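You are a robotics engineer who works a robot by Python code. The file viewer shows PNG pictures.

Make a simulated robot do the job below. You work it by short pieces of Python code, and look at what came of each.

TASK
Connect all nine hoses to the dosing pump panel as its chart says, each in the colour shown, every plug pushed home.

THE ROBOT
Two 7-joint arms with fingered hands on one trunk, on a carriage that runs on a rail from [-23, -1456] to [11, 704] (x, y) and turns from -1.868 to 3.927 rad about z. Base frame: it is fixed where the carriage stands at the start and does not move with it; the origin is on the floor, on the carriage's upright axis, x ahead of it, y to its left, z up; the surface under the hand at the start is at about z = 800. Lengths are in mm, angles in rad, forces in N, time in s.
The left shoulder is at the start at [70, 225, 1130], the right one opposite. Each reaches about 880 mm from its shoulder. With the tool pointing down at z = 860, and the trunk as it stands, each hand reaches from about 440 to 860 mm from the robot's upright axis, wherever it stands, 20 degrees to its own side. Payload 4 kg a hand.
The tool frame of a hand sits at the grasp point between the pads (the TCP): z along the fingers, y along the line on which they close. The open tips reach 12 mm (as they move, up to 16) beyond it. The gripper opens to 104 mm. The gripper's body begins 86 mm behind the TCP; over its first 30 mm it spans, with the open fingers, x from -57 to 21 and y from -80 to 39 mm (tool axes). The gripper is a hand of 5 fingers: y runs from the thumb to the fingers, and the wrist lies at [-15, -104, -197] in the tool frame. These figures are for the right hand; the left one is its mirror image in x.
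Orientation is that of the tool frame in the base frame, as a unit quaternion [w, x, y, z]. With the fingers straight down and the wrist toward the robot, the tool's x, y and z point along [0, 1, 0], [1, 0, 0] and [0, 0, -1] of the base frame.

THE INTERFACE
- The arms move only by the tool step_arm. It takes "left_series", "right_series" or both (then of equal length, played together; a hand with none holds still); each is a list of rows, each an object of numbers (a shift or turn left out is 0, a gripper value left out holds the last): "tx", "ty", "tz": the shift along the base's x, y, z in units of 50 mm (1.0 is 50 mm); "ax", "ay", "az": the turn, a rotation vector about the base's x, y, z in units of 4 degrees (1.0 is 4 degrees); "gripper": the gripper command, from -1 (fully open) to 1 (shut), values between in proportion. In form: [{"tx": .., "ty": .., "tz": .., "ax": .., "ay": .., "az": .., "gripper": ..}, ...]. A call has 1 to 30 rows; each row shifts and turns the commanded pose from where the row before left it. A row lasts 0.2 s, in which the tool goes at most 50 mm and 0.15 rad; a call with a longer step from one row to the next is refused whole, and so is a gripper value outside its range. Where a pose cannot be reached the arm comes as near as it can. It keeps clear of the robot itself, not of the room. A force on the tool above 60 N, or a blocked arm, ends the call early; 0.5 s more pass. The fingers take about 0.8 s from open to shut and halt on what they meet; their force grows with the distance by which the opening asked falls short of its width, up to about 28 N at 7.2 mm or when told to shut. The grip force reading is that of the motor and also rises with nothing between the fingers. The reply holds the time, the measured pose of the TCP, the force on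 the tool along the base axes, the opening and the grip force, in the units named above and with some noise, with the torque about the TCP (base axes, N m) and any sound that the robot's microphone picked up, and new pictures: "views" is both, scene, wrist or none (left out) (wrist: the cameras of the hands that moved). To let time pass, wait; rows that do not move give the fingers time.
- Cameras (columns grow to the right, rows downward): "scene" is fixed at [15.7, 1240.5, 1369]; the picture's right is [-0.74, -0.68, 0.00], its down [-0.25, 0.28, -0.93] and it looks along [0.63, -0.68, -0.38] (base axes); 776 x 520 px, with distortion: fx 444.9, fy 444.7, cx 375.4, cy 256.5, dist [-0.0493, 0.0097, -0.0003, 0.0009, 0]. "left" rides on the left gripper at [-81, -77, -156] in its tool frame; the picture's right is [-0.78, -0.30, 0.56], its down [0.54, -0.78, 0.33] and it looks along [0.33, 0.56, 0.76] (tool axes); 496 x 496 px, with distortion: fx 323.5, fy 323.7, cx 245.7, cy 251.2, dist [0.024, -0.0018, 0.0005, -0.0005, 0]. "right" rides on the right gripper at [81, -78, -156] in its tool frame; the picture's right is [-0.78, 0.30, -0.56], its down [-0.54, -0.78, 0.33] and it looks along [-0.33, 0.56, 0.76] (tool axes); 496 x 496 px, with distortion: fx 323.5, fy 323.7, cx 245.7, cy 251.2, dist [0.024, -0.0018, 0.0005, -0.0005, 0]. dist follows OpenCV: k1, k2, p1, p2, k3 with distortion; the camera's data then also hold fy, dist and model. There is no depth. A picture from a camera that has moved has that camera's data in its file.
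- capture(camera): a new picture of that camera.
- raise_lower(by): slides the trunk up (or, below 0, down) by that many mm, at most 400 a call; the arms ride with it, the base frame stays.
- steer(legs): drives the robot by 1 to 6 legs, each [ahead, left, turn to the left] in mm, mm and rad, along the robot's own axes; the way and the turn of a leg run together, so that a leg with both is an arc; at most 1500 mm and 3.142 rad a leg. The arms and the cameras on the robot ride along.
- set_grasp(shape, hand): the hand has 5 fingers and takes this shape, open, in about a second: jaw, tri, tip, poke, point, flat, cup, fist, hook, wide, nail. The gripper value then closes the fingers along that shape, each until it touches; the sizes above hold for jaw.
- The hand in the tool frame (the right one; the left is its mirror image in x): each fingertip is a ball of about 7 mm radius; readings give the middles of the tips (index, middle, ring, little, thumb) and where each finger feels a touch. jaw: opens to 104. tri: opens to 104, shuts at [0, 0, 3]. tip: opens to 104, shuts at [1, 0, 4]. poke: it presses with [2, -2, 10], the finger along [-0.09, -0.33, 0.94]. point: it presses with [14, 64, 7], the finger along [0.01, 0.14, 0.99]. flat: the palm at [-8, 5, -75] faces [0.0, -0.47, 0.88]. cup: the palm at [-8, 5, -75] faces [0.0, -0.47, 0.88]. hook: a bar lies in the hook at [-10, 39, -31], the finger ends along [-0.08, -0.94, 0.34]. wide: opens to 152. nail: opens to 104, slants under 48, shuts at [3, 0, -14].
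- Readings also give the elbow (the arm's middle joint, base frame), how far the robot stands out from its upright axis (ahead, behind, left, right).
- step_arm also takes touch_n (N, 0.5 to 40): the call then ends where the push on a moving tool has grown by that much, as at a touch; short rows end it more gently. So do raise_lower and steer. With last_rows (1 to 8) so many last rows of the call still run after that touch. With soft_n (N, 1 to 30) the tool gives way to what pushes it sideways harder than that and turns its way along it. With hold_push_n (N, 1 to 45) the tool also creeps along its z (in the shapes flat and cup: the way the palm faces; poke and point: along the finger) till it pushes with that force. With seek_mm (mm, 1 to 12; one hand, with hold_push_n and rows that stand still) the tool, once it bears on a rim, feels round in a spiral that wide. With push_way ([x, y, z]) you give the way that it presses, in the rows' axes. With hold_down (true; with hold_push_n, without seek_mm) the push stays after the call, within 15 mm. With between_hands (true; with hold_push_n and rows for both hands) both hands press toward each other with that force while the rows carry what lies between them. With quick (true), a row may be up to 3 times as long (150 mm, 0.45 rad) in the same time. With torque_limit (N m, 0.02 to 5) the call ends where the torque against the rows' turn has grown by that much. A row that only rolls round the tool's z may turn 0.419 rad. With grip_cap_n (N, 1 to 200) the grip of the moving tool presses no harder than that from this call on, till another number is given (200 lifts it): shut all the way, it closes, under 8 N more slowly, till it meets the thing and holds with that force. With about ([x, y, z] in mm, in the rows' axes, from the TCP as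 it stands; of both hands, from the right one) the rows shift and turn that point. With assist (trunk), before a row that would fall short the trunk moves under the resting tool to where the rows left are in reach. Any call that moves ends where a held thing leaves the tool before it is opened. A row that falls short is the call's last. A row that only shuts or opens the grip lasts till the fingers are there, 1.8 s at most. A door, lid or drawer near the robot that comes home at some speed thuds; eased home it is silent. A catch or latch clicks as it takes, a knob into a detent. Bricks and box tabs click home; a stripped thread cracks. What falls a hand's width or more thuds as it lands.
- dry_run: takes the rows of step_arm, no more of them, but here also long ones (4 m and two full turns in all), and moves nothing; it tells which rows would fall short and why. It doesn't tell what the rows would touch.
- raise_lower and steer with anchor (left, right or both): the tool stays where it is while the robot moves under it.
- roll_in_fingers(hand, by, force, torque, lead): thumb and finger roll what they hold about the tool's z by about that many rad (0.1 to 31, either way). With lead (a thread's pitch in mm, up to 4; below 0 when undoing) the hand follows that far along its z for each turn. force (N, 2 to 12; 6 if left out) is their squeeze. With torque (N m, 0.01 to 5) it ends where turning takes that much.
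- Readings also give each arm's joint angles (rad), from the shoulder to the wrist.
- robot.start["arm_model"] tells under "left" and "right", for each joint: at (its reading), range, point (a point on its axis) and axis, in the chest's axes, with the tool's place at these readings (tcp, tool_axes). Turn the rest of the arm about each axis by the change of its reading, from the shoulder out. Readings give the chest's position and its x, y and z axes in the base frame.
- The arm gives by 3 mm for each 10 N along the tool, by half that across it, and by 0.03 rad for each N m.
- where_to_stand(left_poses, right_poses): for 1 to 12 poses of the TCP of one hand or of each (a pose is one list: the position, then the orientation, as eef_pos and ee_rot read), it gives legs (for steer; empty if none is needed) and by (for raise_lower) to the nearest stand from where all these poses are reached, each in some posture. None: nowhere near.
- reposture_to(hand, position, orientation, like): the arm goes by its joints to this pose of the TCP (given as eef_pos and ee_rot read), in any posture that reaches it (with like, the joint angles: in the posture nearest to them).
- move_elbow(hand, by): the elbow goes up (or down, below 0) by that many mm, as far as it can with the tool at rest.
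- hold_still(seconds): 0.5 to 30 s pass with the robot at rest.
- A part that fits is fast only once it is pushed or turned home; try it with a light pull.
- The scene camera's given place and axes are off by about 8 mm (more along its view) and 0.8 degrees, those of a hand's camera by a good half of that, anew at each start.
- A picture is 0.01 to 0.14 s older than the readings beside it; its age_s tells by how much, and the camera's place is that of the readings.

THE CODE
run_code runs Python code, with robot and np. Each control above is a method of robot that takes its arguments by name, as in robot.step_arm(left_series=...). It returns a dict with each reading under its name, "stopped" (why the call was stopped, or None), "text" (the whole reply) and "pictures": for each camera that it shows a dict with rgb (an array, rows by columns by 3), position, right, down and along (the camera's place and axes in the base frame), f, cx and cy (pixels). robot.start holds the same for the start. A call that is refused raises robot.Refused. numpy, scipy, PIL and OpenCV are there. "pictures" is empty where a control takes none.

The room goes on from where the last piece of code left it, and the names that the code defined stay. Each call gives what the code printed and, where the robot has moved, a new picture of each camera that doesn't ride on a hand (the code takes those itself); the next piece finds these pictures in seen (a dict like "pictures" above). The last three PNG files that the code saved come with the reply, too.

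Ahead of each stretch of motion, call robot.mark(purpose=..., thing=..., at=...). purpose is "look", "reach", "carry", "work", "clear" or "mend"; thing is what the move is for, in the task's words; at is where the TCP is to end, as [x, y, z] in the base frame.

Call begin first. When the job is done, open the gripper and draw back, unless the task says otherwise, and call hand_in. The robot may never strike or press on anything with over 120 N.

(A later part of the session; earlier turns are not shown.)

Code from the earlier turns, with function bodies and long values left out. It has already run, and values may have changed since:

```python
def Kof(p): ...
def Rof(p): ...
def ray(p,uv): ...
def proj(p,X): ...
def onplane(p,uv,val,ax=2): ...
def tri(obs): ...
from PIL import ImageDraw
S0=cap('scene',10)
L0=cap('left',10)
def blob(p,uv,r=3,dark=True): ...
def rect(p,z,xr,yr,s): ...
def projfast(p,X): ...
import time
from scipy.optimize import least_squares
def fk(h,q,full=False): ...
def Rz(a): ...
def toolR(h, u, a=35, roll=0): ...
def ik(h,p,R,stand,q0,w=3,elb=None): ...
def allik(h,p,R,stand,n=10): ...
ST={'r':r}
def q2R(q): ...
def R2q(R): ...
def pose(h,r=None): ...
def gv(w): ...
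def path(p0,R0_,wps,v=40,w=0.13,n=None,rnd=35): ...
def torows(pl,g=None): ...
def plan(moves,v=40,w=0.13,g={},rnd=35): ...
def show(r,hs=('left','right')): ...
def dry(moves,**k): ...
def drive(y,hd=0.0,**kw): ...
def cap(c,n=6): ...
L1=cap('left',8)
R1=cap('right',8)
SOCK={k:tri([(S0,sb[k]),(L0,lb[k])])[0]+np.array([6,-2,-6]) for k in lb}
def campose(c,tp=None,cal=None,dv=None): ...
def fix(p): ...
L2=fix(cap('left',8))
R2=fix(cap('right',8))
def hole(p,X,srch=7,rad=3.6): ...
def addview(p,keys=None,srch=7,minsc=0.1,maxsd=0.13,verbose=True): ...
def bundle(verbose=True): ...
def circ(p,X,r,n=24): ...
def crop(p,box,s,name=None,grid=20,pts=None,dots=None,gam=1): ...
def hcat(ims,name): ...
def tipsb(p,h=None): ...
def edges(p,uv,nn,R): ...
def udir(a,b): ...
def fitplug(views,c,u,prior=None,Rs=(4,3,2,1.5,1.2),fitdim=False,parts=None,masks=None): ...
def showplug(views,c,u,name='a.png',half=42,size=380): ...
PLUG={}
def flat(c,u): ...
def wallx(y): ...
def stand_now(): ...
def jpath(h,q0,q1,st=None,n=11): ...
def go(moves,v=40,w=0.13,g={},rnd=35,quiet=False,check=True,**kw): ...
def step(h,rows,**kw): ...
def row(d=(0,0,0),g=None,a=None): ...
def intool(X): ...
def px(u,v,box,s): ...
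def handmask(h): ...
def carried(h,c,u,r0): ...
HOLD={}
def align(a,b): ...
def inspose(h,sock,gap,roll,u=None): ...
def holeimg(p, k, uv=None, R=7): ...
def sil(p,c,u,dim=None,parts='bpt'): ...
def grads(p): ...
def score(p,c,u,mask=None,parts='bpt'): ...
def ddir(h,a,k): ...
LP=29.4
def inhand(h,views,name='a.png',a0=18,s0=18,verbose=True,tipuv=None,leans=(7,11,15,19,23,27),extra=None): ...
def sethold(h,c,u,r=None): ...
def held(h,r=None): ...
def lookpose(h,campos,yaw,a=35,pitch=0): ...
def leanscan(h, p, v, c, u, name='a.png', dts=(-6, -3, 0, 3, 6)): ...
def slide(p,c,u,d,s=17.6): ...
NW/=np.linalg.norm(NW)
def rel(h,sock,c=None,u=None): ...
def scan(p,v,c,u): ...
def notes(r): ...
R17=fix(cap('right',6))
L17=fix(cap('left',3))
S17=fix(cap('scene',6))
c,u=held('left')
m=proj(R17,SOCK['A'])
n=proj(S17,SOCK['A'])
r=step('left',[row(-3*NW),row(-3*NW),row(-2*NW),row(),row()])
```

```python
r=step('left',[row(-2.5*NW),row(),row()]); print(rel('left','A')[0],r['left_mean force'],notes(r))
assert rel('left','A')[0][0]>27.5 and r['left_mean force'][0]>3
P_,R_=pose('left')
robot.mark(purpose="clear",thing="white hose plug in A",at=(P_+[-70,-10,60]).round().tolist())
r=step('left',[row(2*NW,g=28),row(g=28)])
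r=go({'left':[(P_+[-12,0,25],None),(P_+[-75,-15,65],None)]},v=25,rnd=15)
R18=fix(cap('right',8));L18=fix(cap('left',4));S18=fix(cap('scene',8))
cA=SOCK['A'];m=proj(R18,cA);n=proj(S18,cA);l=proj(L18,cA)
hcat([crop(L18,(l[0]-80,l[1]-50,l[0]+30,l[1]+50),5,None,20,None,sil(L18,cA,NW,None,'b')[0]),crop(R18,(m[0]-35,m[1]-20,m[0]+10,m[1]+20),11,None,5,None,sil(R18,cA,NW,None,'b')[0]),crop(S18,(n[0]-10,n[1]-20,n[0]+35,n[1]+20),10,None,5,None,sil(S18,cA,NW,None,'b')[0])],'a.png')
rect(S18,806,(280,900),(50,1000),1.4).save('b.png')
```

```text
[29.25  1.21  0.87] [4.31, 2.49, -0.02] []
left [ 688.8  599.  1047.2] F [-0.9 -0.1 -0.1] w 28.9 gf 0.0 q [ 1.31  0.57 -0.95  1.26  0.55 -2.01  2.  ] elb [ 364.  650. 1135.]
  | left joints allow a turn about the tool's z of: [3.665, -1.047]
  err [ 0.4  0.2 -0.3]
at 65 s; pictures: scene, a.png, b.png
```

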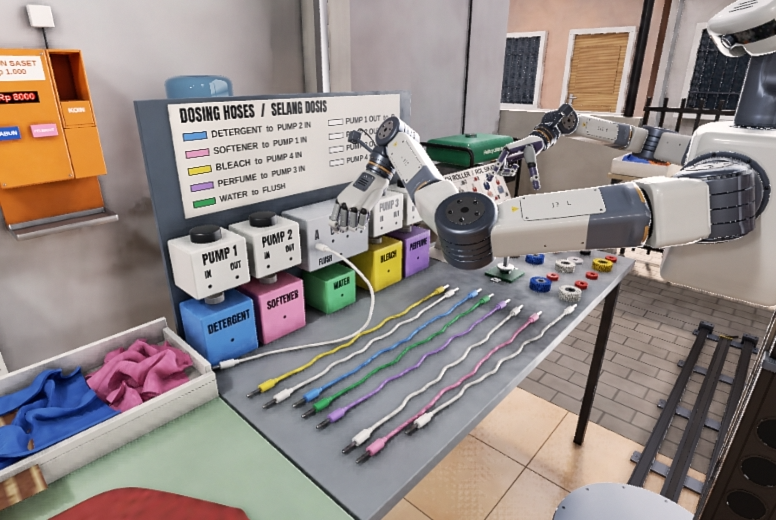

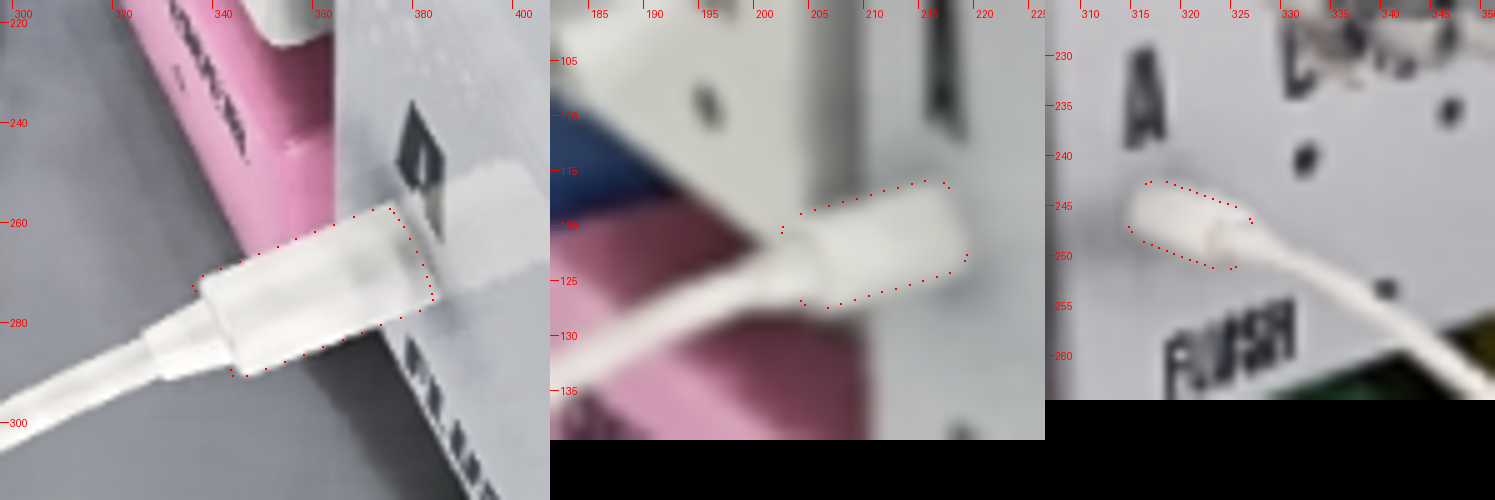

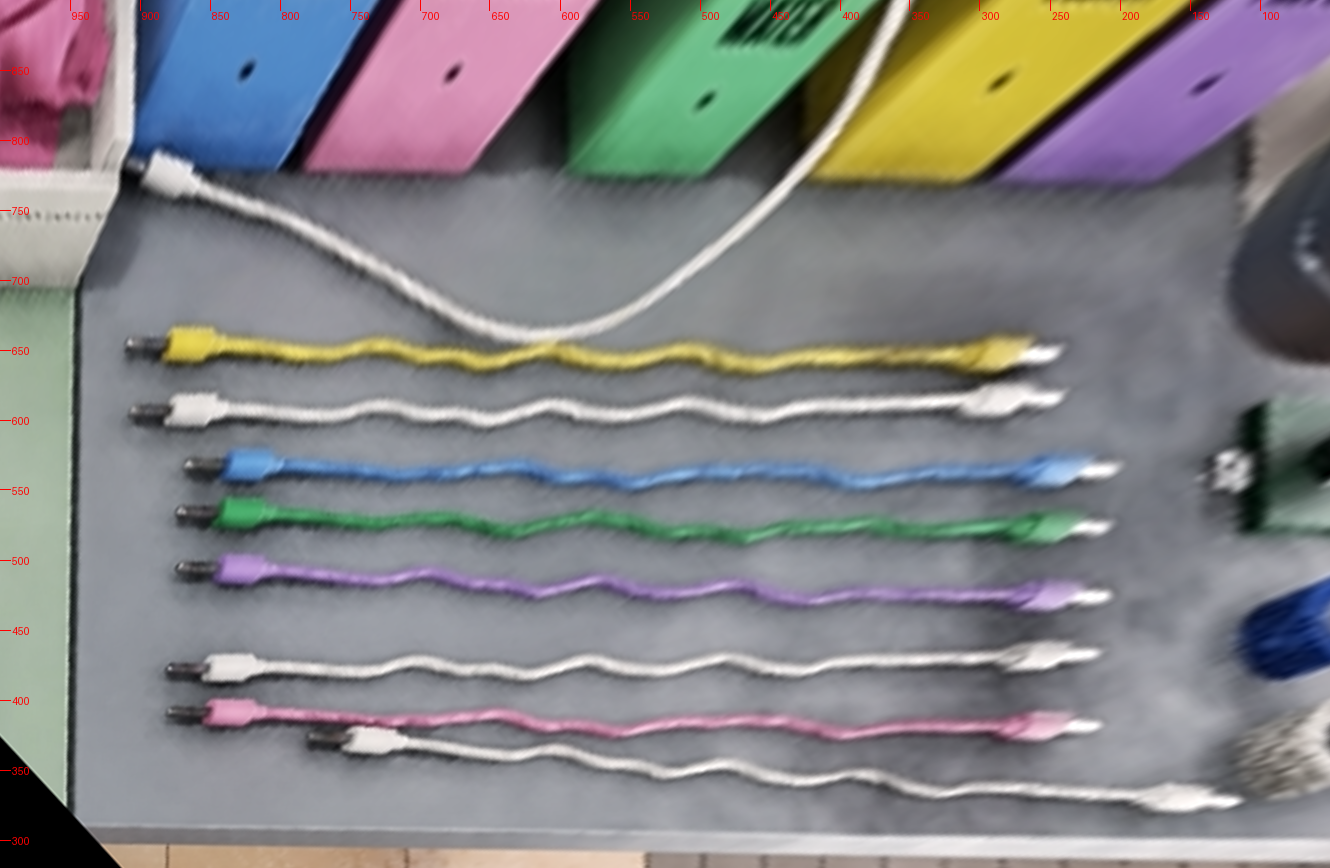

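```python
DONE={'A':'W1'}
for p in (S0,L0,L1,L2,R1,R2): fix(p)
def flat(c,u): return [(c[2]-808.4)/0.7,u[2]/0.02]
for k in PLUG:
    if k[:2]=='W1': continue
    vs=[S0,L1] if k.endswith('l') else {'W4r':[S0],'PNKr':[S0,R2]}.get(k,[S0,L2,R1,R2])
    c,u,i=fitplug(vs,PLUG[k][0]+[2.7,0,0],PLUG[k][1],prior=flat,Rs=(3,2,1.5,1.2)); PLUG[k]=(c,u); print(k,c,u,i['rms'])
TP={'left':np.array([-0.4,-0.5,3.4]),'right':np.array([0.4,-0.5,3.4])}
def pickpose(h,c,u,a=35,roll=2.5,s=18,dy=0):
    u=np.array([u[0],u[1],0.]);u/=np.linalg.norm(u); R=toolR(h,u,a,roll); pin=c-s*u+dy*R[:,1]; pin[2]=c[2]+.6
    return pin-R@TP[h],R
c,u=PLUG['YELr']; Pg,Rg=pickpose('left',c,u,dy=2); print(Pg)
robot.mark(purpose="reach",thing="yellow hose, right plug",at=Pg.round().tolist())
r=robot.set_grasp(shape='tip',hand='left'); ST['r']=r
Pl,Rl=lookpose('right',[390,30,1320],15)
r=go({'left':[([620,480,1030],toolR('left',[0.7,-0.7,0],28)),(Pg+[-10,15,90],Rg),(Pg+[0,0,25],Rg)],'right':[(Pl,Rl)]},g={'left':25})
L19=fix(cap('left',4)); T=tipsb(L19); print(T[[0,4]])
c,u,i=fitplug([L19],c,u,prior=lambda c,u:[(c[2]-808.4)/.1,u[2]/.005],Rs=(3,2,1.5,1),masks=handmask('left')); print(c,u,i)
crop(L19,(150,220,350,420),4,'a.png',20,None,np.r_[sil(L19,c,u)[0],circ(L19,T[0],7),circ(L19,T[4],7)]);
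```

```text
YELl [652.86 881.49 808.21] [0.02 1.   0.01] [0.3, 0.35]
YELr [645.08 280.36 808.02] [-0.02 -1.   -0.  ] [0.2, 0.34, 0.19, 0.33]
W2l [606.38 879.39 807.66] [ 0.03  1.   -0.  ] [0.25, 0.29]
W2r [613.34 278.33 808.21] [ 0.01 -1.   -0.  ] [0.21, 0.26, 0.19, 0.28]
BLUl [567.61 840.03 807.95] [0.04 1.   0.  ] [0.35, 0.39]
BLUr [562.71 238.91 808.18] [-0.01 -1.   -0.  ] [0.24, 0.3, 0.21, 0.27]
GRNl [534.04 845.1  807.54] [ 0.06  1.   -0.  ] [0.37, 0.29]
GRNr [522.31 244.5  808.12] [-0.02 -1.   -0.01] [0.3, 0.3, 0.24, 0.29]
PURl [492.29 844.76 808.8 ] [0.01 1.   0.02] [0.29, 0.32]
PURr [473.26 244.65 808.09] [-0.03 -1.   -0.01] [0.26, 0.31, 0.2, 0.32]
W3l [422.91 852.88 807.37] [ 0.02  1.   -0.  ] [0.36, 0.21]
W3r [431.12 252.37 807.83] [ 0.02 -1.   -0.01] [0.24, 0.35, 0.23, 0.38]
PNKl [390.54 852.61 807.96] [-0.01  1.    0.01] [0.36, 0.3]
PNKr [380.38 251.41 808.39] [-0.01 -1.   -0.01] [0.21, 0.25]
W4l [371.5  752.42 808.  ] [0.04 1.   0.01] [0.43, 0.26]
W4r [328.13 151.87 808.39] [-0.07 -1.   -0.01] [0.18]
[648.01 300.59 811.16]
left [647.5 301.2 834.6] F [-0.1 -0.1  0.7] w 22.6 gf 0.2 q [ 0.87  0.54 -1.11  1.44  0.89 -0.72  1.02] elb [ 314.  639. 1014.]
right [ 461.    73.7 1147.3] F [ 0.1 -0.8  0.2] w 103.9 gf 0.0 q [ 1.59  1.32 -1.26  2.15 -1.33  0.99 -2.35] elb [ 176. -292. 1210.]
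  | left joints allow a turn about the tool's z of: [0.349, -2.094]
  | right joints allow a turn about the tool's z of: [5.934, -0.349]
  err [-0.51  0.61 -1.56] 0.33
  err [1.64 1.17 1.55] 0.24
[[666.1  299.18 830.64]
 [625.49 299.99 833.32]]
[644.92 280.44 808.4 ] [-0.01 -1.    0.  ] {'rms': [0.25], 'n': [51], 'dim': array([], dtype=float64)}
at 70 s; pictures: scene, a.png
```

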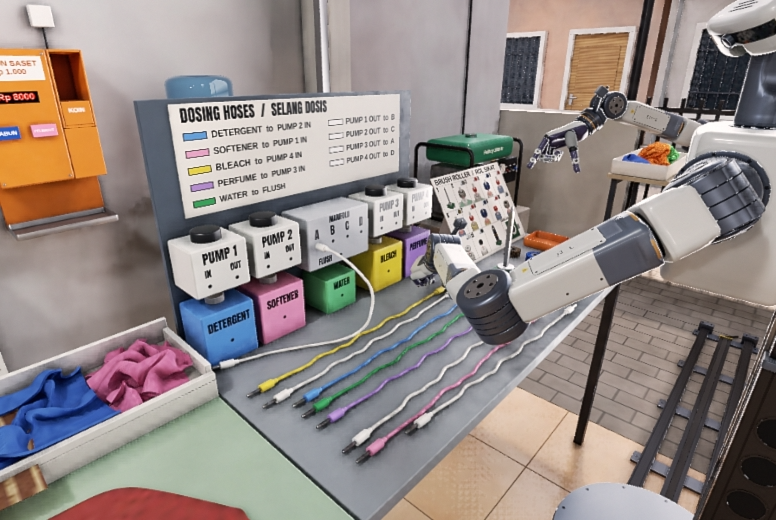

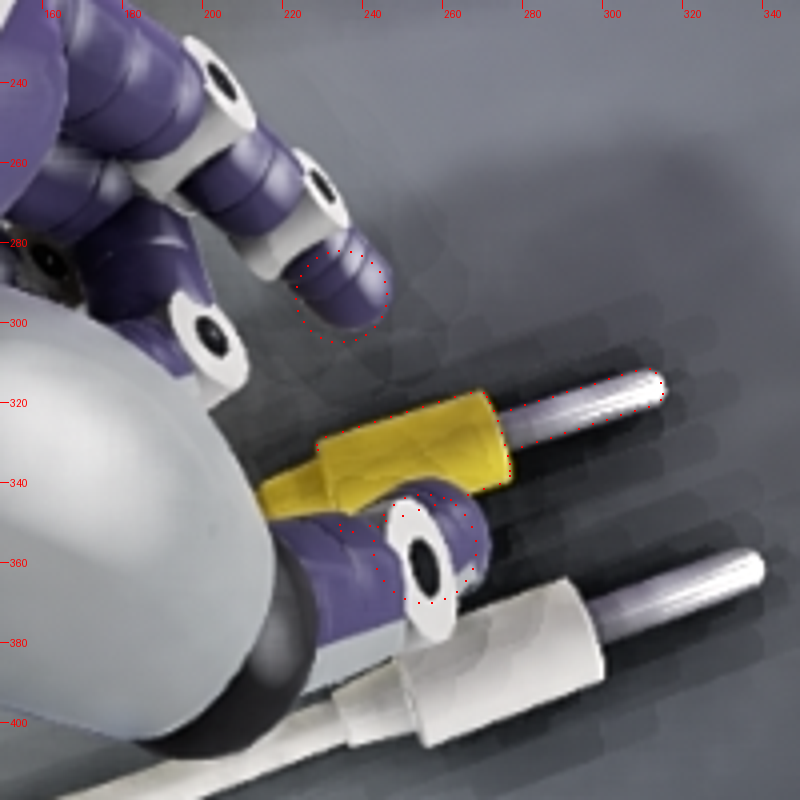

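```python
def contacts(h,r=None):
    r=r or ST['r']; P_,R_=pose(h,r); T=np.array(r[h+'_fingertips'])@R_.T+P_; t=r.get(h+'_touch') or [None]*5
    print('  tips',T[0].round(1),T[4].round(1),'touch',[None if x is None else (R_@np.array(x)+P_).round(1).tolist() for x in t],'F',r[h+'_ft_force'],'w',r[h+'_gripper_width'],'gf',r[h+'_finger_force'],notes(r))
r=step('left',[row((3,-1,-6)),row((0,0,-6)),row((0,0,-5)),row((0,0,-3)),row((0,0,-2)),row((0,0,-2)),row((0,0,-2)),row((0,0,-2))],touch_n=3); contacts('left')
r=step('left',[row(g=0),row(g=0)],grip_cap_n=5,hold_push_n=4,push_way=[0,0,-1]); contacts('left')
L20=fix(cap('left',3)); crop(L20,(150,220,350,420),4,'a.png',20);
```

```text
tips [669.7 297.3 808.9] [629.1 298.1 811.6] touch [[670.5, 297.1, 800.3], None, None, None, None] F [0.1, 0.2, 0.6] w 23.4 gf 0.1 ["stopped in row 8 (left hand): the force on the tool changed by as much as was asked; the commanded pose now lies on the row's line, as far along as the tool got"]
  tips [662.5 296.7 809.5] [637.2 298.4 811. ] touch [[658.4, 297.0, 807.8], None, None, None, [643.6, 298.3, 810.9]] F [0.0, 1.6, 3.4] w 7.6 gf 4.6 []
at 74 s; pictures: scene, a.png
```

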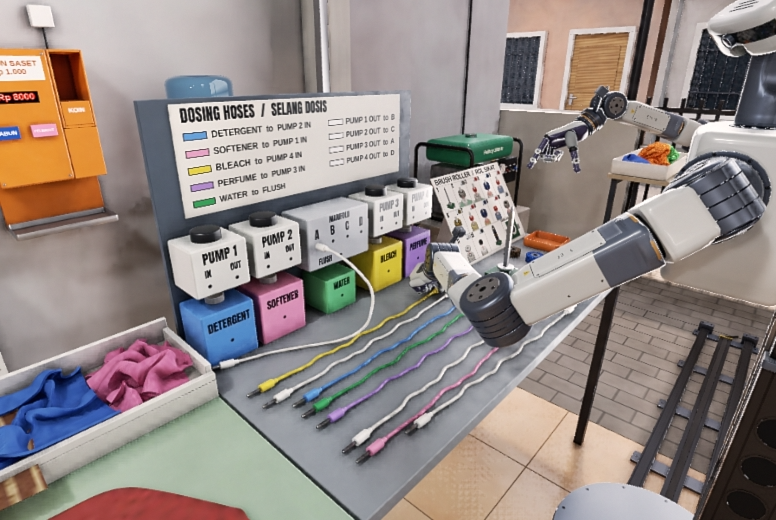

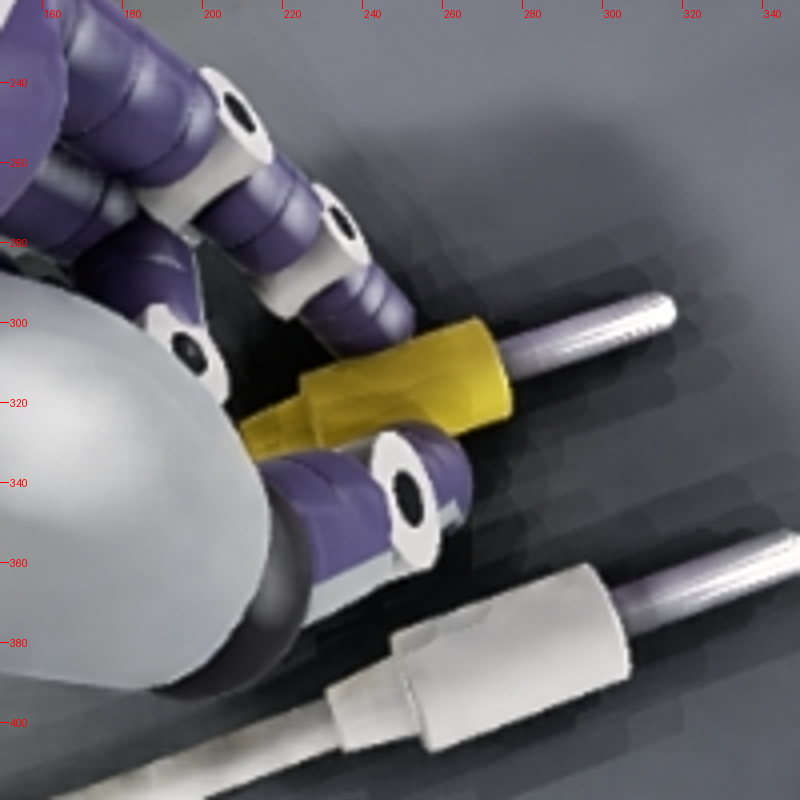

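```python
robot.mark(purpose="carry",thing="yellow hose, plug to BLEACH",at=[758,361,853])
r=step('left',[row((0,0,6)),row((0,0,8)),row((0,2,8)),row((0,3,8))]); contacts('left')
L21=fix(cap('left',4))
if r['left_gripper_width']>3: c,u=inhand('left',[L21],a0=32,leans=(22,26,30,34,38))
```

```text
tips [663.9 301.8 836.5] [640.9 303.5 838.5] touch [[660.3, 301.5, 836.1], None, None, None, [645.0, 303.7, 837.7]] F [-0.5, -0.6, 0.4] w 7.5 gf 5.5 []
  alts [(92.0, 32.8), (92.0, 32.8), (92.0, 32.8), (92.0, 32.8), (92.0, 32.8)]
tip [652.07 256.22 838.6 ] pitch 2.0 yaw -90.2 | lean,skew,grip,oy,oz [32.82  0.35 17.05 -0.17  0.51]
at 75 s; pictures: scene, a.png
```

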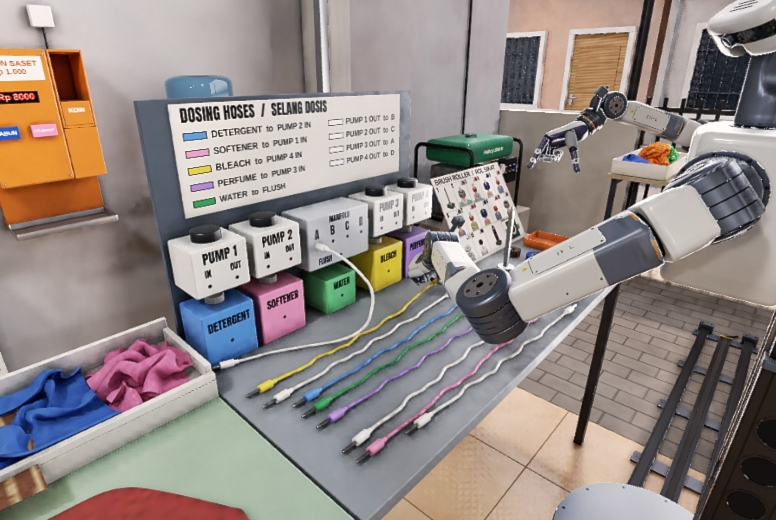

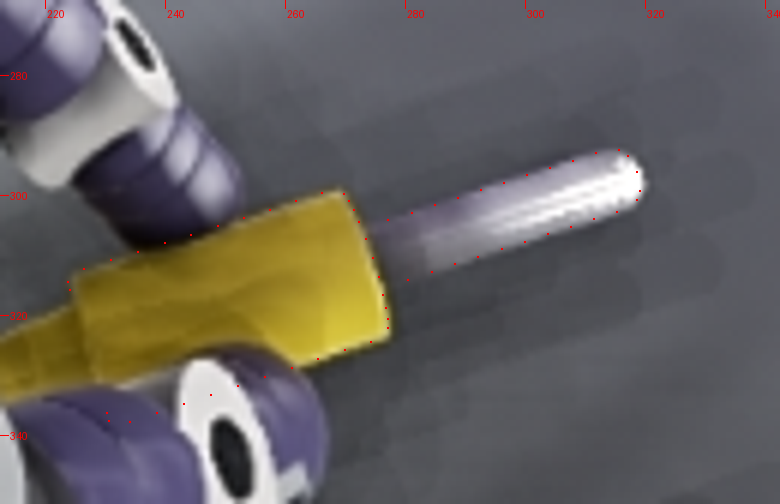

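```python
sethold('left',c,u,L21['r'])
Pt,Rt=inspose('left','BLE',14,12); print(Pt)
r=go({'left':[((pose('left')[0]+Pt)/2+[-8,0,12],toolR('left',[1,-.8,0],33,6)),(Pt,Rt)]},v=25,w=0.13,g={'left':0},grip_cap_n=11); contacts('left')
def register(p,keys=None,R=3.5,verbose=True):
    # correct this one picture's pose by the holes it shows
    p.pop('dv',None); fix(p); ob={}
    for k in keys or [k for k in SOCK if k not in DONE]:
        if (SOCK[k]-p['position'])@p['along']<30: continue
        d=SOCK[k]-p['position']
        if d@NW/np.linalg.norm(d)<0.13: continue
        try: h=holeimg(p,k,None,R)
        except Exception: h=None
        if h is not None and np.linalg.norm(h-proj(p,SOCK[k]))<R: ob[k]=h
    if ob and p['cam']!='scene':
        ks=list(ob)
        def f(dv):
            p['dv']=dv;fix(p);e=(projfast(p,np.array([SOCK[k] for k in ks]))-np.array([ob[k] for k in ks])).ravel()/.2
            return np.r_[np.sign(e)*np.sqrt(np.log1p(e**2/2)*2),dv/np.array([.5,.5,.5,1.5,1.5,1.5])]
        s=least_squares(f,np.zeros(6)); f(s.x)
    p['ob']=ob
    if verbose: print('  reg',p['cam'],{k:(ob[k]-proj(p,SOCK[k])).round(1).tolist() for k in ob},p.get('dv'))
    return p
L22=fix(cap('left',4));R22=register(cap('right',8));S22=register(cap('scene',12))
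print(holeimg(L22,'BLE',None,6),proj(L22,SOCK['BLE']))
c,u=inhand('left',[L22],a0=31,leans=(22,26,30,34,38),name=None); print(rel('left','BLE',c,u))
scan(L22,R22,c,u);scan(L22,S22,c,u)
m=proj(L22,c)
hcat([crop(L22,(m[0]-55,m[1]-50,m[0]+95,m[1]+50),4.5,None,20,proj(L22,SOCK['BLE']),sil(L22,c,u)[0]),leanscan('left',L22,R22,c,u,None).resize((450,450)),leanscan('left',L22,S22,c,u,None).resize((450,450))],'a.png')
```

```text
[713.39 363.04 853.35]
STOPPED: stopped in row 14 (left hand): the held thing left the tool; the commanded pose is now the measured one
left [711.3 362.4 854.4] F [ 0.2 -0.6  0.5] w 0.0 gf 7.0 q [ 0.85  0.1  -0.83  1.18 -0.03 -1.64  2.4 ] elb [339. 496. 987.]
  | left joints allow a turn about the tool's z of: [6.283, -1.396]
  | stopped in row 14 (left hand): the held thing left the tool; the commanded pose is now the measured one
  err [-2.09 -0.64  1.05] 1.74
  tips [714.7 368.7 850.2] [712.2 356.4 852.5] touch [None, None, None, None, None] F [0.2, -0.6, 0.5] w 0.0 gf 7.0 ['stopped in row 14 (left hand): the held thing left the tool; the commanded pose is now the measured one']
  reg right {'B': [0.0, -0.0], 'C': [-0.0, 0.0], 'D': [-0.1, -0.1], 'FL': [-0.1, -0.0], 'P3O': [-0.1, -0.1], 'P4I': [-0.0, -0.1], 'P4O': [0.1, 0.0], 'BLE': [-0.2, -0.0], 'PER': [-0.1, 0.1], 'P1I': [0.4, 0.3], 'P1O': [0.2, 0.0], 'P2I': [0.1, -0.1], 'P2O': [-0.0, -0.1]} [-0.32 -0.57 -0.18  0.67  0.29  2.86]
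  reg scene {'B': [0.1, 0.0], 'C': [0.0, 0.1], 'D': [0.1, -0.1], 'FL': [0.4, -0.5], 'P3I': [0.0, 0.1], 'P3O': [-0.2, 0.1], 'P4I': [0.0, 0.1], 'DET': [-0.0, 0.1], 'SOF': [-0.0, -0.1], 'WAT': [0.0, 0.1], 'BLE': [0.0, -0.0], 'P1I': [0.0, 0.0], 'P1O': [-0.0, -0.0], 'P2I': [-0.0, -0.0], 'P2O': [-0.1, -0.1]} None
[339.31 285.63] [339.83 285.68]
Traceback (most recent call last):
  File "code49", line 26, in <module>
    c,u=inhand('left',[L22],a0=31,leans=(22,26,30,34,38),name=None); print(rel('left','BLE',c,u))
        ~~~~~~^^^^^^^^^^^^^^^^^^^^^^^^^^^^^^^^^^^^^^^^^^^^^^^^^^^^^
  File "code37", line 26, in inhand
    x=least_squares(f,x,method='lm',x_scale=[1,1,.5,.5,.5],max_nfev=60).x
      ~~~~~~~~~~~~~^^^^^^^^^^^^^^^^^^^^^^^^^^^^^^^^^^^^^^^^^^^^^^^^^^^^
  File "code37", line 24, in f
    c,u=cu(x); r=np.concatenate([((sil(v,c,u,None,q)[0]-e)*nn).sum(1)*w/.3 for v,q,(e,nn,w) in zip(views,pa,TT)])
                                   ~~~~~~~~~~~~~~~~~~~~^~
ValueError: operands could not be broadcast together with shapes (49,2) (60,2)
at 79 s; pictures: scene
```

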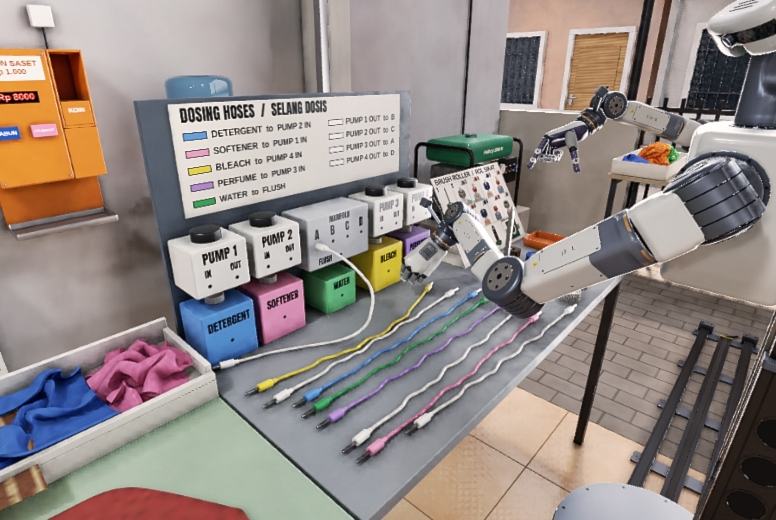

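```python
hcat([crop(L22,(0,0,496,496),1.4,None,50),crop(R22,(0,100,300,400),2.3,None,50)],'a.png')
rect(S22,806,(450,800),(150,700),2).save('b.png')
```

```text
at 79 s; pictures: a.png, b.png
```

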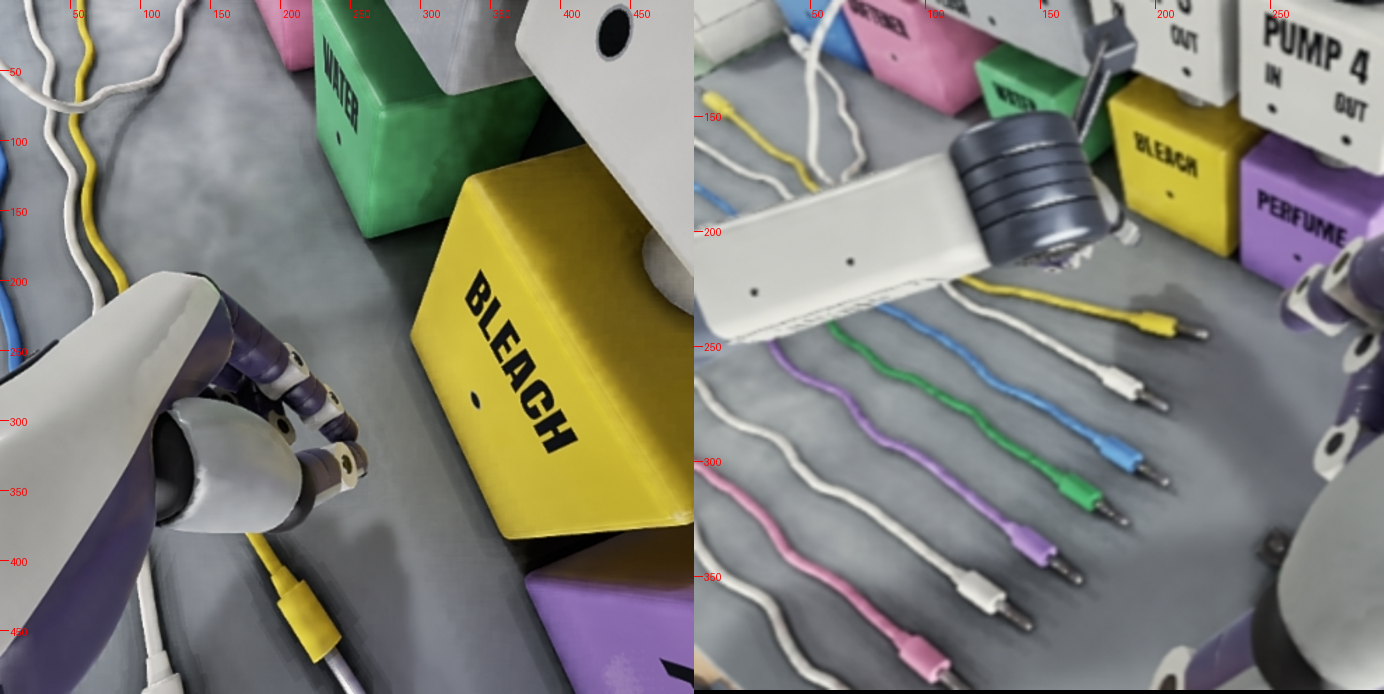

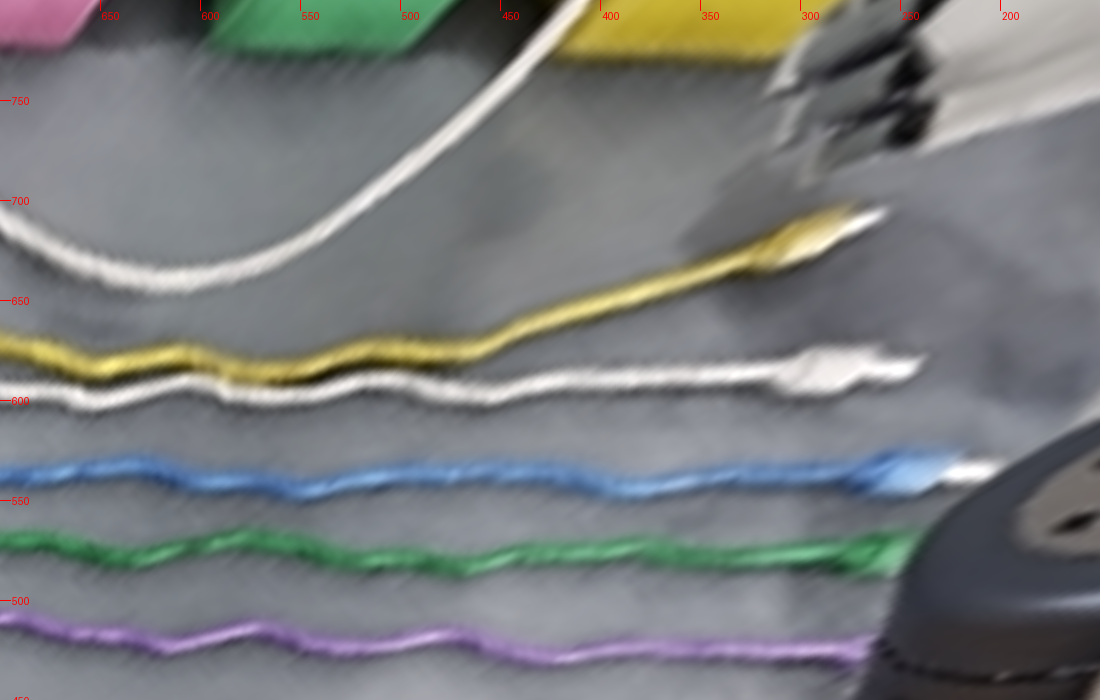

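```python
NS=27; LF=670-2*(29.4+28.2+10)  # flexible length between the strain reliefs
SEG=LF/NS
def rod_init(cA,uA,cB,uB):
    # nodes: plug A front, A rear, ..., B rear, B front  (plug = 38 mm = 2 segments)
    a=cA;b=cB;n=NS+4; t=np.linspace(0,1,n+1)[:,None]; X=a+(b-a)*t; L=np.linalg.norm(b-a); amp=np.sqrt(max((n*SEG/L-1),0)*4)/(2*np.pi/115)
    s=t[:,0]*L; X[:,0]+=amp*np.sin(2*np.pi*s/115)*np.clip(np.minimum(s,L-s)/100-.5,0,1)*.5; X[:,2]=804; return X
def rod_sim(X,hold,T,Lg=120,mu=0.6,fixed=None,plugw=2.5,settle=0.6,rec=8,others=None):
    # hold(t in 0..1)->(c,u) for end 0; fixed=(c,u) for the last end. units: mm, w=1 per mm
    X=X.copy(); n=len(X); l=SEG; EI=Lg**3; kb=np.full(n-2,EI/l**3); kb[[0,-1]]*=4
    W=np.full(n,l); W[:3]*=plugw; W[-3:]*=plugw; m=(W/9810.)[:,None]; ks=kb[1]*12; dt=0.9/np.sqrt((4*ks+16*kb[1]*2)/(l/9810.))*1.6
    V=np.zeros_like(X); anc=X[:,:2].copy(); kc=ks*.15; out=[]; N=int((T+settle)/dt); every=max(N//rec,1); Mx=[]
    for i in range(N):
        if i%10==0:
            tt=min(i*dt/T,1.) if T>0 else 1.; H=hold(tt) if hold else None
        D=X[1:]-X[:-1]; L=np.sqrt((D*D).sum(1))[:,None]; Fs=ks*(L-l)*D/L; F=np.zeros_like(X); F[:-1]+=Fs;F[1:]-=Fs
        Tn=D/L*l; B=(Tn[1:]-Tn[:-1])*kb[:,None]; G=np.zeros_like(D); G[1:]+=B;G[:-1]-=B; G-=(G*D).sum(1)[:,None]*D/L**2; F[:-1]+=G;F[1:]-=G
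        F[:,2]-=W; Nn=np.clip(804-X[:,2],0,None)*kc; F[:,2]+=Nn-(Nn>0)*V[:,2]*m[:,0]*150
        F[:,0]-=np.clip(X[:,0]-774,0,None)*kc*(np.abs(X[:,1]-546)<370)*((np.arange(n)>1)&(np.arange(n)<n-2) if fixed is not None else (np.arange(n)>1))
        S=(anc-X[:,:2])*kc*.5; sn=np.sqrt((S*S).sum(1))+1e-9; k=np.minimum(1,mu*Nn/sn)[:,None]; S*=k; anc=X[:,:2]+S/(kc*.5); F[:,:2]+=S
        if H is not None and i%200==0: Mx.append((tt,np.cross(X[:3]-(H[0]-18*H[1]),F[:3]).sum(0)))
        V+=F/m*dt; V*=1-dt*14; X+=V*dt
        if H is not None: X[:3]=H[0]-np.arange(3)[:,None]*l*H[1]; V[:3]=0
        if fixed is not None: X[-3:]=fixed[0]-np.arange(2,-1,-1)[:,None]*l*fixed[1]; V[-3:]=0
        if i%every==0: out.append(X.copy())
    return X,Mx,out
def holdpath(wps):
    # wps: (pinch point, yaw deg[, pitch])
    Pn=np.array([w[0] for w in wps],float); Y=np.radians([w[1] for w in wps]); Pi=np.radians([w[2] if len(w)>2 else 0 for w in wps])
    d=np.maximum(np.linalg.norm(np.diff(Pn,axis=0),axis=1),np.abs(np.diff(Y))*200)+1e-6; s=np.r_[0,np.cumsum(d)]; T=s[-1]/170; s/=s[-1]
    def f(t):
        u=udir(np.interp(t,s,Y),np.interp(t,s,Pi)); return np.array([np.interp(t,s,Pn[:,k]) for k in range(3)])+18*u,u
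    return f,T
def mrep(Mx,f,k=7):
    # bending moments at the pinch, about the vertical (yaw) and about the pinch axis (pitch), in units of 1000 w mm^2
    t=np.array([a for a,b in Mx]);M=np.array([b for a,b in Mx])/1000; U=np.array([f(a)[1] for a in t]); E=np.cross([0,0,1.],U); my=(M*E).sum(1); mz=M[:,2]
    from scipy.ndimage import uniform_filter1d as uf
    my=uf(my,3);mz=uf(mz,3); j=np.linspace(0,len(t)-1,k+1).astype(int)[1:]
    return 'yaw max %.1f end %.1f | pitch max %.1f end %.1f'%(np.abs(mz).max(),mz[-1],np.abs(my).max(),my[-1]),mz[j].round(0),my[j].round(0)
XW=rod_init(np.array([711,194,804.]),None,np.array([755,792,804.]),None)
fW,TW=holdpath([([714,212,804],-100),([695,235,857],-100),([665,335,940],-63),([665,530,1000],-17),([697,616,993],0),([762,613.6,995.5],0)])
dots=[];t0=time.time()
for Lg in (90,120,150):
    X,Mx,_=rod_sim(XW,fW,TW,Lg,0.6); print(Lg,X[-1],X[:,0].min(),*mrep(Mx,fW),time.time()-t0); dots.append(X)
def drawrods(p,Xs,box,s,name):
    im=crop(p,box,s,None,20); d=ImageDraw.Draw(im)
    for X,col in zip(Xs,['red','lime','blue','magenta','orange']):
        uv=(projfast(p,X)-np.array(box[:2])+.5)*s; d.line([tuple(a) for a in uv],fill=col,width=1)
    if name: im.save(name)
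    return im
hcat([drawrods(S22,dots,(190,220,440,400),3.5,None),drawrods(R18,dots,(60,90,260,260),3.5,None)],'a.png')
```

```text
90 [756.01 837.51 803.69] 647.8790435781385 yaw max 5.4 end 5.4 | pitch max 21.5 end -12.8 [-1. -3. -2.  1.  3.  4.  5.] [ -9. -16. -19. -21. -20. -13. -13.] 0.7184522151947021
120 [774.11 884.82 803.87] 634.5132100241174 yaw max 11.9 end 11.6 | pitch max 32.0 end -15.0 [-1. -8. -5. -2.  3.  9. 12.] [-15. -25. -29. -32. -26. -14. -15.] 1.74068021774292
150 [783.97 919.4  803.93] 604.1941482427507 yaw max 15.1 end 14.1 | pitch max 40.3 end -24.0 [ -2. -14. -10.  -6.   6.  14.  14.] [-23. -33. -39. -40. -30. -22. -24.] 3.183976411819458
at 79 s; pictures: a.png
```

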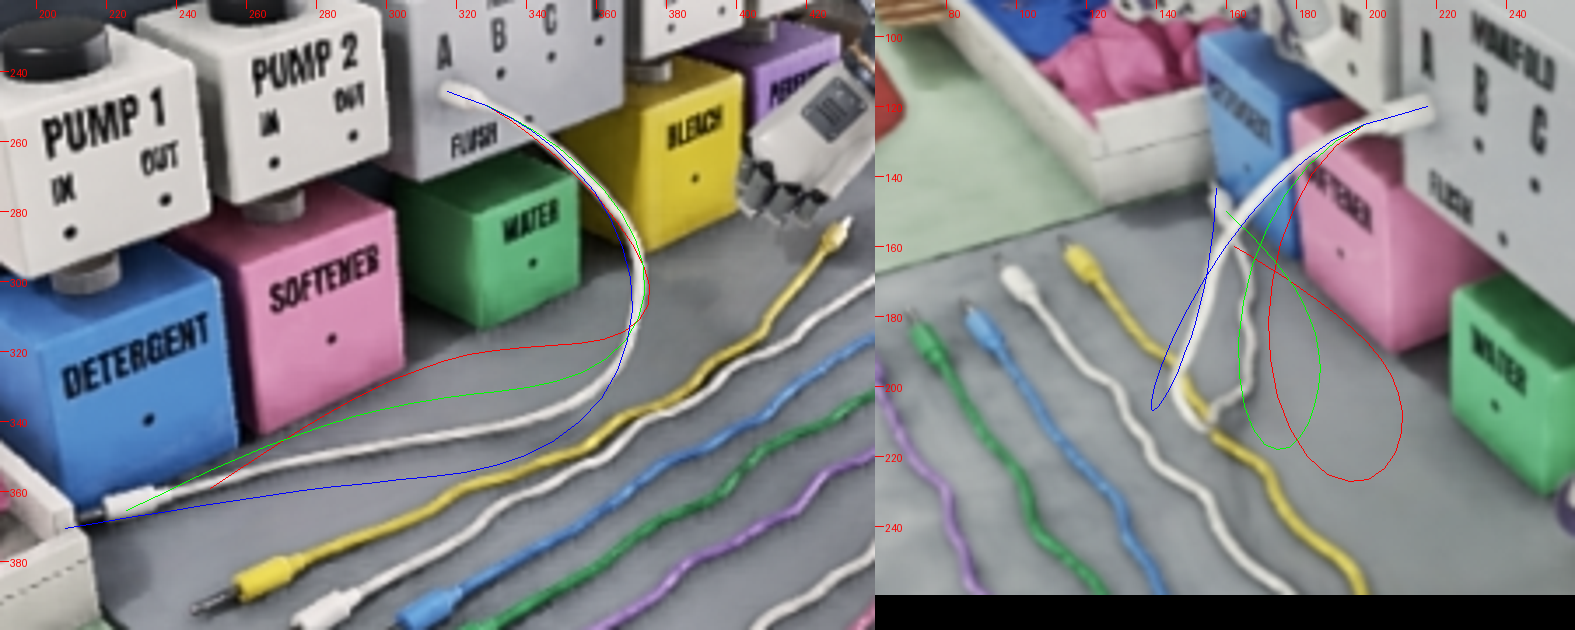

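```python
LG=135
def pinchat(k,gap=0): return SOCK[k]-(18+gap)*NW
XY=rod_init(np.array([645,280,804.]),None,np.array([653,881,804.]),None)
cases={'failed':[([646,298,804],-90),([652,303,835],-90),([675,333,856],-39),([714,362,850],0)],
'BLE wide':[([646,298,804],-90),([630,290,900],-80),([580,300,930],-45),([620,350,880],-10),(pinchat('BLE',45),0),(pinchat('BLE'),0)],
'BLE pull':[([646,298,804],-90),([640,230,860],-80),([640,260,900],-45),([660,345,870],-10),(pinchat('BLE',45),0),(pinchat('BLE'),0)],
'BLE near':[([646,298,804],-90),([560,320,880],-80),([500,350,900],-45),([600,361,870],-15),(pinchat('BLE',45),0),(pinchat('BLE'),0)],
'P4I':[([646,298,804],-90),([650,290,880],-85),([670,265,970],-45),(pinchat('P4I',45),0),(pinchat('P4I'),0)],
'P4I wide':[([646,298,804],-90),([600,290,880],-85),([560,265,980],-45),([620,258,990],-10),(pinchat('P4I',45),0),(pinchat('P4I'),0)]}
RES={}
for k,w in cases.items():
    f,T=holdpath(w); X,Mx,_=rod_sim(XY,f,T,LG,0.6); RES[k]=X; print(k,X[-1].round(),*mrep(Mx,f))
f,T=fW,TW;X,Mx,_=rod_sim(XW,f,T,LG,0.6);print('W1',*mrep(Mx,f))
def topview(Xs,name='a.png',cols=None,s=1.2):
    im=rect(S0,806,(280,820),(50,1100),s); d=ImageDraw.Draw(im)
    for X,col in zip(Xs,cols or ['red','lime','blue','magenta','orange','cyan','black','yellow','white']):
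        pt=[((1100-a[1])*s,(820-a[0])*s) for a in X]; d.line(pt,fill=col,width=2)
        for a,q in list(zip(X,pt))[4::4]: d.text(q,'%d'%(a[2]-800),fill=col)
    im.save(name)
topview(list(RES.values()))
```

```text
failed [655. 893. 804.] yaw max 37.6 end -37.5 | pitch max 20.2 end -20.1 [ -2.  -8. -17. -29. -35. -37. -38.] [-14. -16. -18. -20. -20. -20. -20.]
BLE wide [653. 825. 804.] yaw max 26.4 end -15.7 | pitch max 31.0 end -17.6 [ -6. -19. -22. -14. -16. -16. -16.] [-20. -28. -30. -24. -18. -17. -18.]
BLE pull [673. 831. 804.] yaw max 19.9 end -16.6 | pitch max 25.8 end -17.6 [ -6.  -9. -19.  -6. -10. -17. -17.] [-14. -21. -26. -22. -18. -17. -18.]
BLE near [624. 826. 804.] yaw max 29.3 end -15.3 | pitch max 27.7 end -17.6 [ -9. -20. -27. -20. -20. -17. -15.] [-17. -25. -27. -21. -18. -17. -18.]
P4I [638. 710. 804.] yaw max 29.8 end -17.7 | pitch max 37.9 end -36.8 [ -3. -13. -20. -26. -30. -18. -18.] [-18. -25. -31. -35. -38. -36. -37.]
P4I wide [596. 692. 804.] yaw max 25.7 end -13.4 | pitch max 36.6 end -35.3 [ -6. -19. -23. -26. -17. -14. -13.] [-19. -27. -34. -37. -33. -34. -35.]
W1 yaw max 15.7 end 15.3 | pitch max 35.6 end -16.6 [ -2. -11.  -6.  -3.   5.  14.  15.] [-17. -29. -34. -35. -27. -15. -17.]
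at 79 s; pictures: a.png
```

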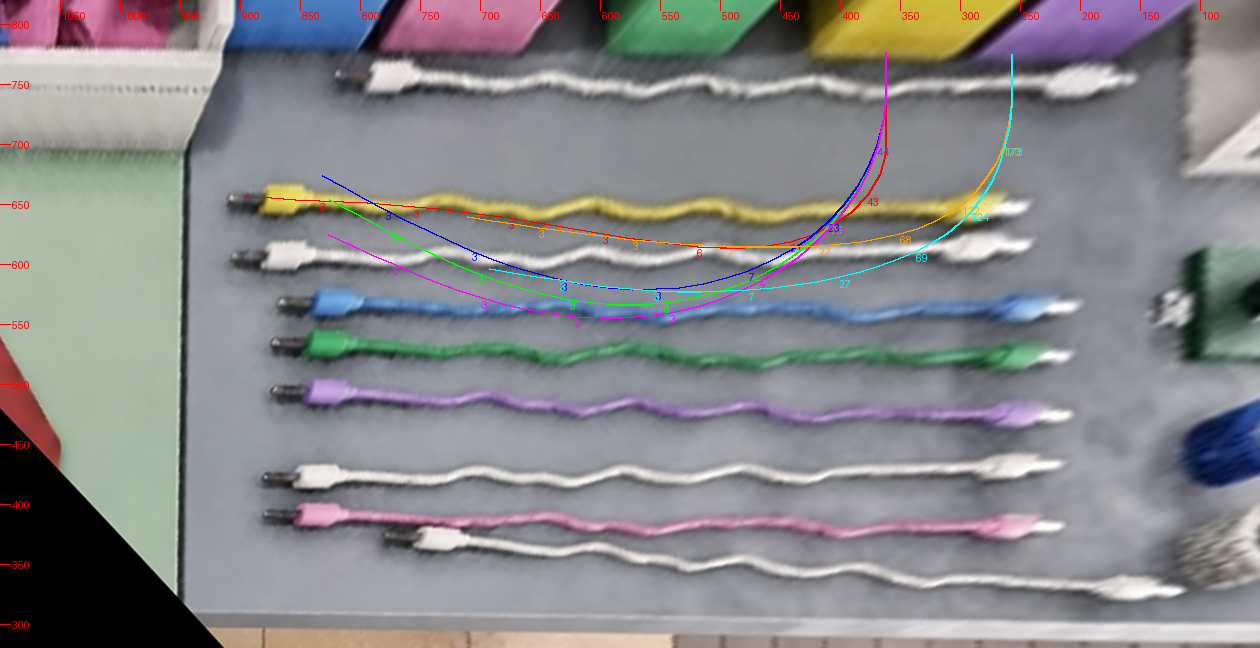

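```python
def sil_close(p,c): return np.linalg.norm(c-p['position'])<260
_sil0=sil
def sil(p,c,u,dim=None,parts='bpt'):
    # the choice of outline points must not flip during a fit
    k='_near'
    if p.get('_lock') is None: return _sil0(p,c,u,dim,parts)
    return _sil0(p,c,u,dim,parts+('c' if p['_lock'] else ''))
c0=onplane(L22,(324/1.4,651/1.4),808); c1=onplane(L22,(290/1.4,598/1.4),808); u0=(c0-c1)/np.linalg.norm(c0-c1)
c,u,i=fitplug([L22,R22,S22],c0,u0,prior=lambda c,u:[(c[2]-808.)/.5,u[2]/.02],Rs=(4,3,2,1.5,1)); print(c,u,i); PLUG['YELr']=(c,u)
p0=c-18*u; y0=np.degrees(np.arctan2(u[1],u[0]))
XY2,_,_=rod_sim(XY,*holdpath([([646,298,804],-90),([660,298,815],-85),(p0-[0,0,4],y0)]),LG,0.6)
cases={'a':[(p0,y0),(p0+[0,-10,30],y0),([655,245,875],-65),([635,280,895],-40),([655,345,870],-12),(pinchat('BLE',45),0),(pinchat('BLE'),0)],
'b':[(p0,y0),(p0+[0,-10,30],y0),([660,240,865],-68),([635,290,875],-45),([650,360,860],-15),(pinchat('BLE',45),0),(pinchat('BLE'),0)],
'c':[(p0,y0),(p0+[0,-10,30],y0),([650,240,890],-68),([610,300,900],-45),([640,365,865],-18),(pinchat('BLE',40),0),(pinchat('BLE'),0)],
'd':[(p0,y0),(p0+[0,-10,30],y0),([655,260,870],-62),([655,345,860],-20),(pinchat('BLE',40),0),(pinchat('BLE'),0)]}
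for k,w in cases.items():
    f,T=holdpath(w); X,Mx,_=rod_sim(XY2,f,T,LG,0.6); RES[k]=X; print(k,X[-1].round(),*mrep(Mx,f))
```

```text
[680.92 291.95 808.14] [ 0.3  -0.95 -0.01] {'rms': [0.12, 0.26, 0.27], 'n': [47, 49, 49], 'dim': array([], dtype=float64)}
a [668. 835. 804.] yaw max 17.7 end -17.4 | pitch max 25.8 end -17.7 [-11. -11. -14.  -5. -14. -18. -17.] [-17. -23. -25. -20. -17. -18. -18.]
b [666. 846. 804.] yaw max 22.3 end -19.6 | pitch max 22.9 end -17.9 [-10.  -7. -10.  -7. -22. -20. -20.] [-16. -21. -22. -18. -17. -18. -18.]
c [667. 840. 804.] yaw max 22.1 end -18.8 | pitch max 26.7 end -17.9 [-10.  -7. -12.  -2. -20. -19. -19.] [-17. -24. -26. -20. -18. -17. -18.]
d [663. 852. 804.] yaw max 22.3 end -20.6 | pitch max 20.9 end -18.0 [-12.  -7.  -9. -15. -22. -20. -21.] [-16. -21. -20. -18. -17. -18. -18.]
at 79 s; pictures: none, as the robot has not moved
```

```python
ZP=808.0
def refit_table(h,p,c,u,Rs=(4,3,2,1.5,1),z=None):
    z=ZP if z is None else z
    return fitplug([p],c,u,prior=lambda c,u:[(c[2]-z)/.1,u[2]/.005],Rs=Rs,masks=handmask(h),parts=['bptc'])
def over(h,c,u,via=(),dy=0,a=35,s=18,opening=25,up=22,other=None,roll=1.0,v=40):
    Pg,Rg=pickpose(h,c,u,a=a,roll=roll,s=s,dy=dy)
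    mv={h:list(via)+[(Pg+[0,0,up],Rg)]}
    if other: mv.update(other)
    r=go(mv,g={h:opening},v=v)
    p=fix(cap(h,4)); T=tipsb(p)
    c,u,i=refit_table(h,p,c,u,z=c[2]); print('plug',c,u,i['rms'],i['n']); m=proj(p,c-5*u)
    crop(p,(m[0]-90,m[1]-75,m[0]+90,m[1]+75),3.5,'a.png',20,None,np.r_[sil(p,c,u)[0],circ(p,T[0],7),circ(p,T[4],7)])
    return c,u,p
def grab(h,c,u,dy=0,s=18,cap_n=5):
    r=ST['r'];P_,R_=pose(h); T=np.array(r[h+'_fingertips'])@R_.T+P_; mid=(T[0]+T[4])/2
    uh=np.array([u[0],u[1],0]);uh/=np.linalg.norm(uh); d=c-s*uh+dy*R_[:,1]-mid; dz=mid[2]-(c[2]+1.3)
    n=int(np.ceil((dz-8)/6)); rows=[row((d[0],d[1],-4))]+[row((0,0,-(dz-8)/n))]*n+[row((0,0,-2))]*5
    r=step(h,rows,touch_n=3); contacts(h)
    T=np.array(r[h+'_fingertips'])@pose(h)[1].T+pose(h)[0]
    assert (T[0][2]+T[4][2])/2<c[2]+4.0,'tips not down'
    r=step(h,[row(g=0),row(g=0)],grip_cap_n=cap_n,hold_push_n=4,push_way=[0,0,-1]); contacts(h)
    return r
def carrypose(h,pin,yaw,roll=0,pitch=0):
    t,ut=HOLD[h]; u=udir(np.radians(yaw),np.radians(pitch)); a=np.degrees(np.arctan2(ut[2],abs(ut[0]))); R=toolR(h,u,a,roll); R=align(R@ut,u)@R
    return np.array(pin,float)+(18+LP)*u-R@t,R
Pg,Rg=pickpose('left',c,u)
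robot.mark(purpose="mend",thing="yellow hose, right plug",at=Pg.round().tolist())
c,u,p=over('left',c,u,via=[([690,330,862],toolR('left',[.8,-.6,0],35,5))])
r=grab('left',c,u)
robot.mark(purpose="carry",thing="yellow hose, plug to BLEACH",at=[758,361,853])
r=step('left',[row((0,0,6)),row((0,-3,8)),row((0,-5,10))]); contacts('left')
L23=fix(cap('left',4)); c,u=inhand('left',[L23],a0=32,leans=(26,31,36),name='b.png'); sethold('left',c,u)
```

```text
left [675.1 313.3 830.9] F [0.5 0.3 1. ] w 24.5 gf 0.0 q [ 0.81  0.47 -1.05  1.46  0.46 -0.85  1.49] elb [308. 618. 994.]
  | left joints allow a turn about the tool's z of: [0.698, -2.094]
  err [-0.22  1.86 -2.38] 0.23
plug [680.42 292.37 808.14] [ 0.3  -0.95  0.  ] [0.19] [51]
  tips [694.5 313.5 809.3] [656.1 301.9 809.7] touch [[694.9, 313.5, 800.8], None, None, None, None] F [-0.7, -0.7, 0.5] w 24.6 gf 0.1 ["stopped in row 8 (left hand): the force on the tool changed by as much as was asked; the commanded pose now lies on the row's line, as far along as the tool got"]
  tips [688.1 312.3 809.3] [663.9 304.6 810.8] touch [[684.1, 310.4, 807.3], None, None, None, [667.7, 306.9, 807.4]] F [-0.5, -0.7, 4.2] w 10.4 gf 5.0 []
  tips [689.4 301.4 830. ] [664.2 296.4 830.9] touch [[683.0, 300.3, 828.9], None, None, None, [669.6, 296.3, 830.2]] F [-0.2, -0.5, -0.1] w 8.3 gf 3.0 []
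  alts [(94.7, 32.1), (94.7, 32.1), (94.7, 32.1)]
tip [689.03 254.87 832.35] pitch 2.8 yaw -74.5 | lean,skew,grip,oy,oz [32.14 -2.07 16.33  0.    0.38]
at 87 s; pictures: scene, a.png, b.png
```

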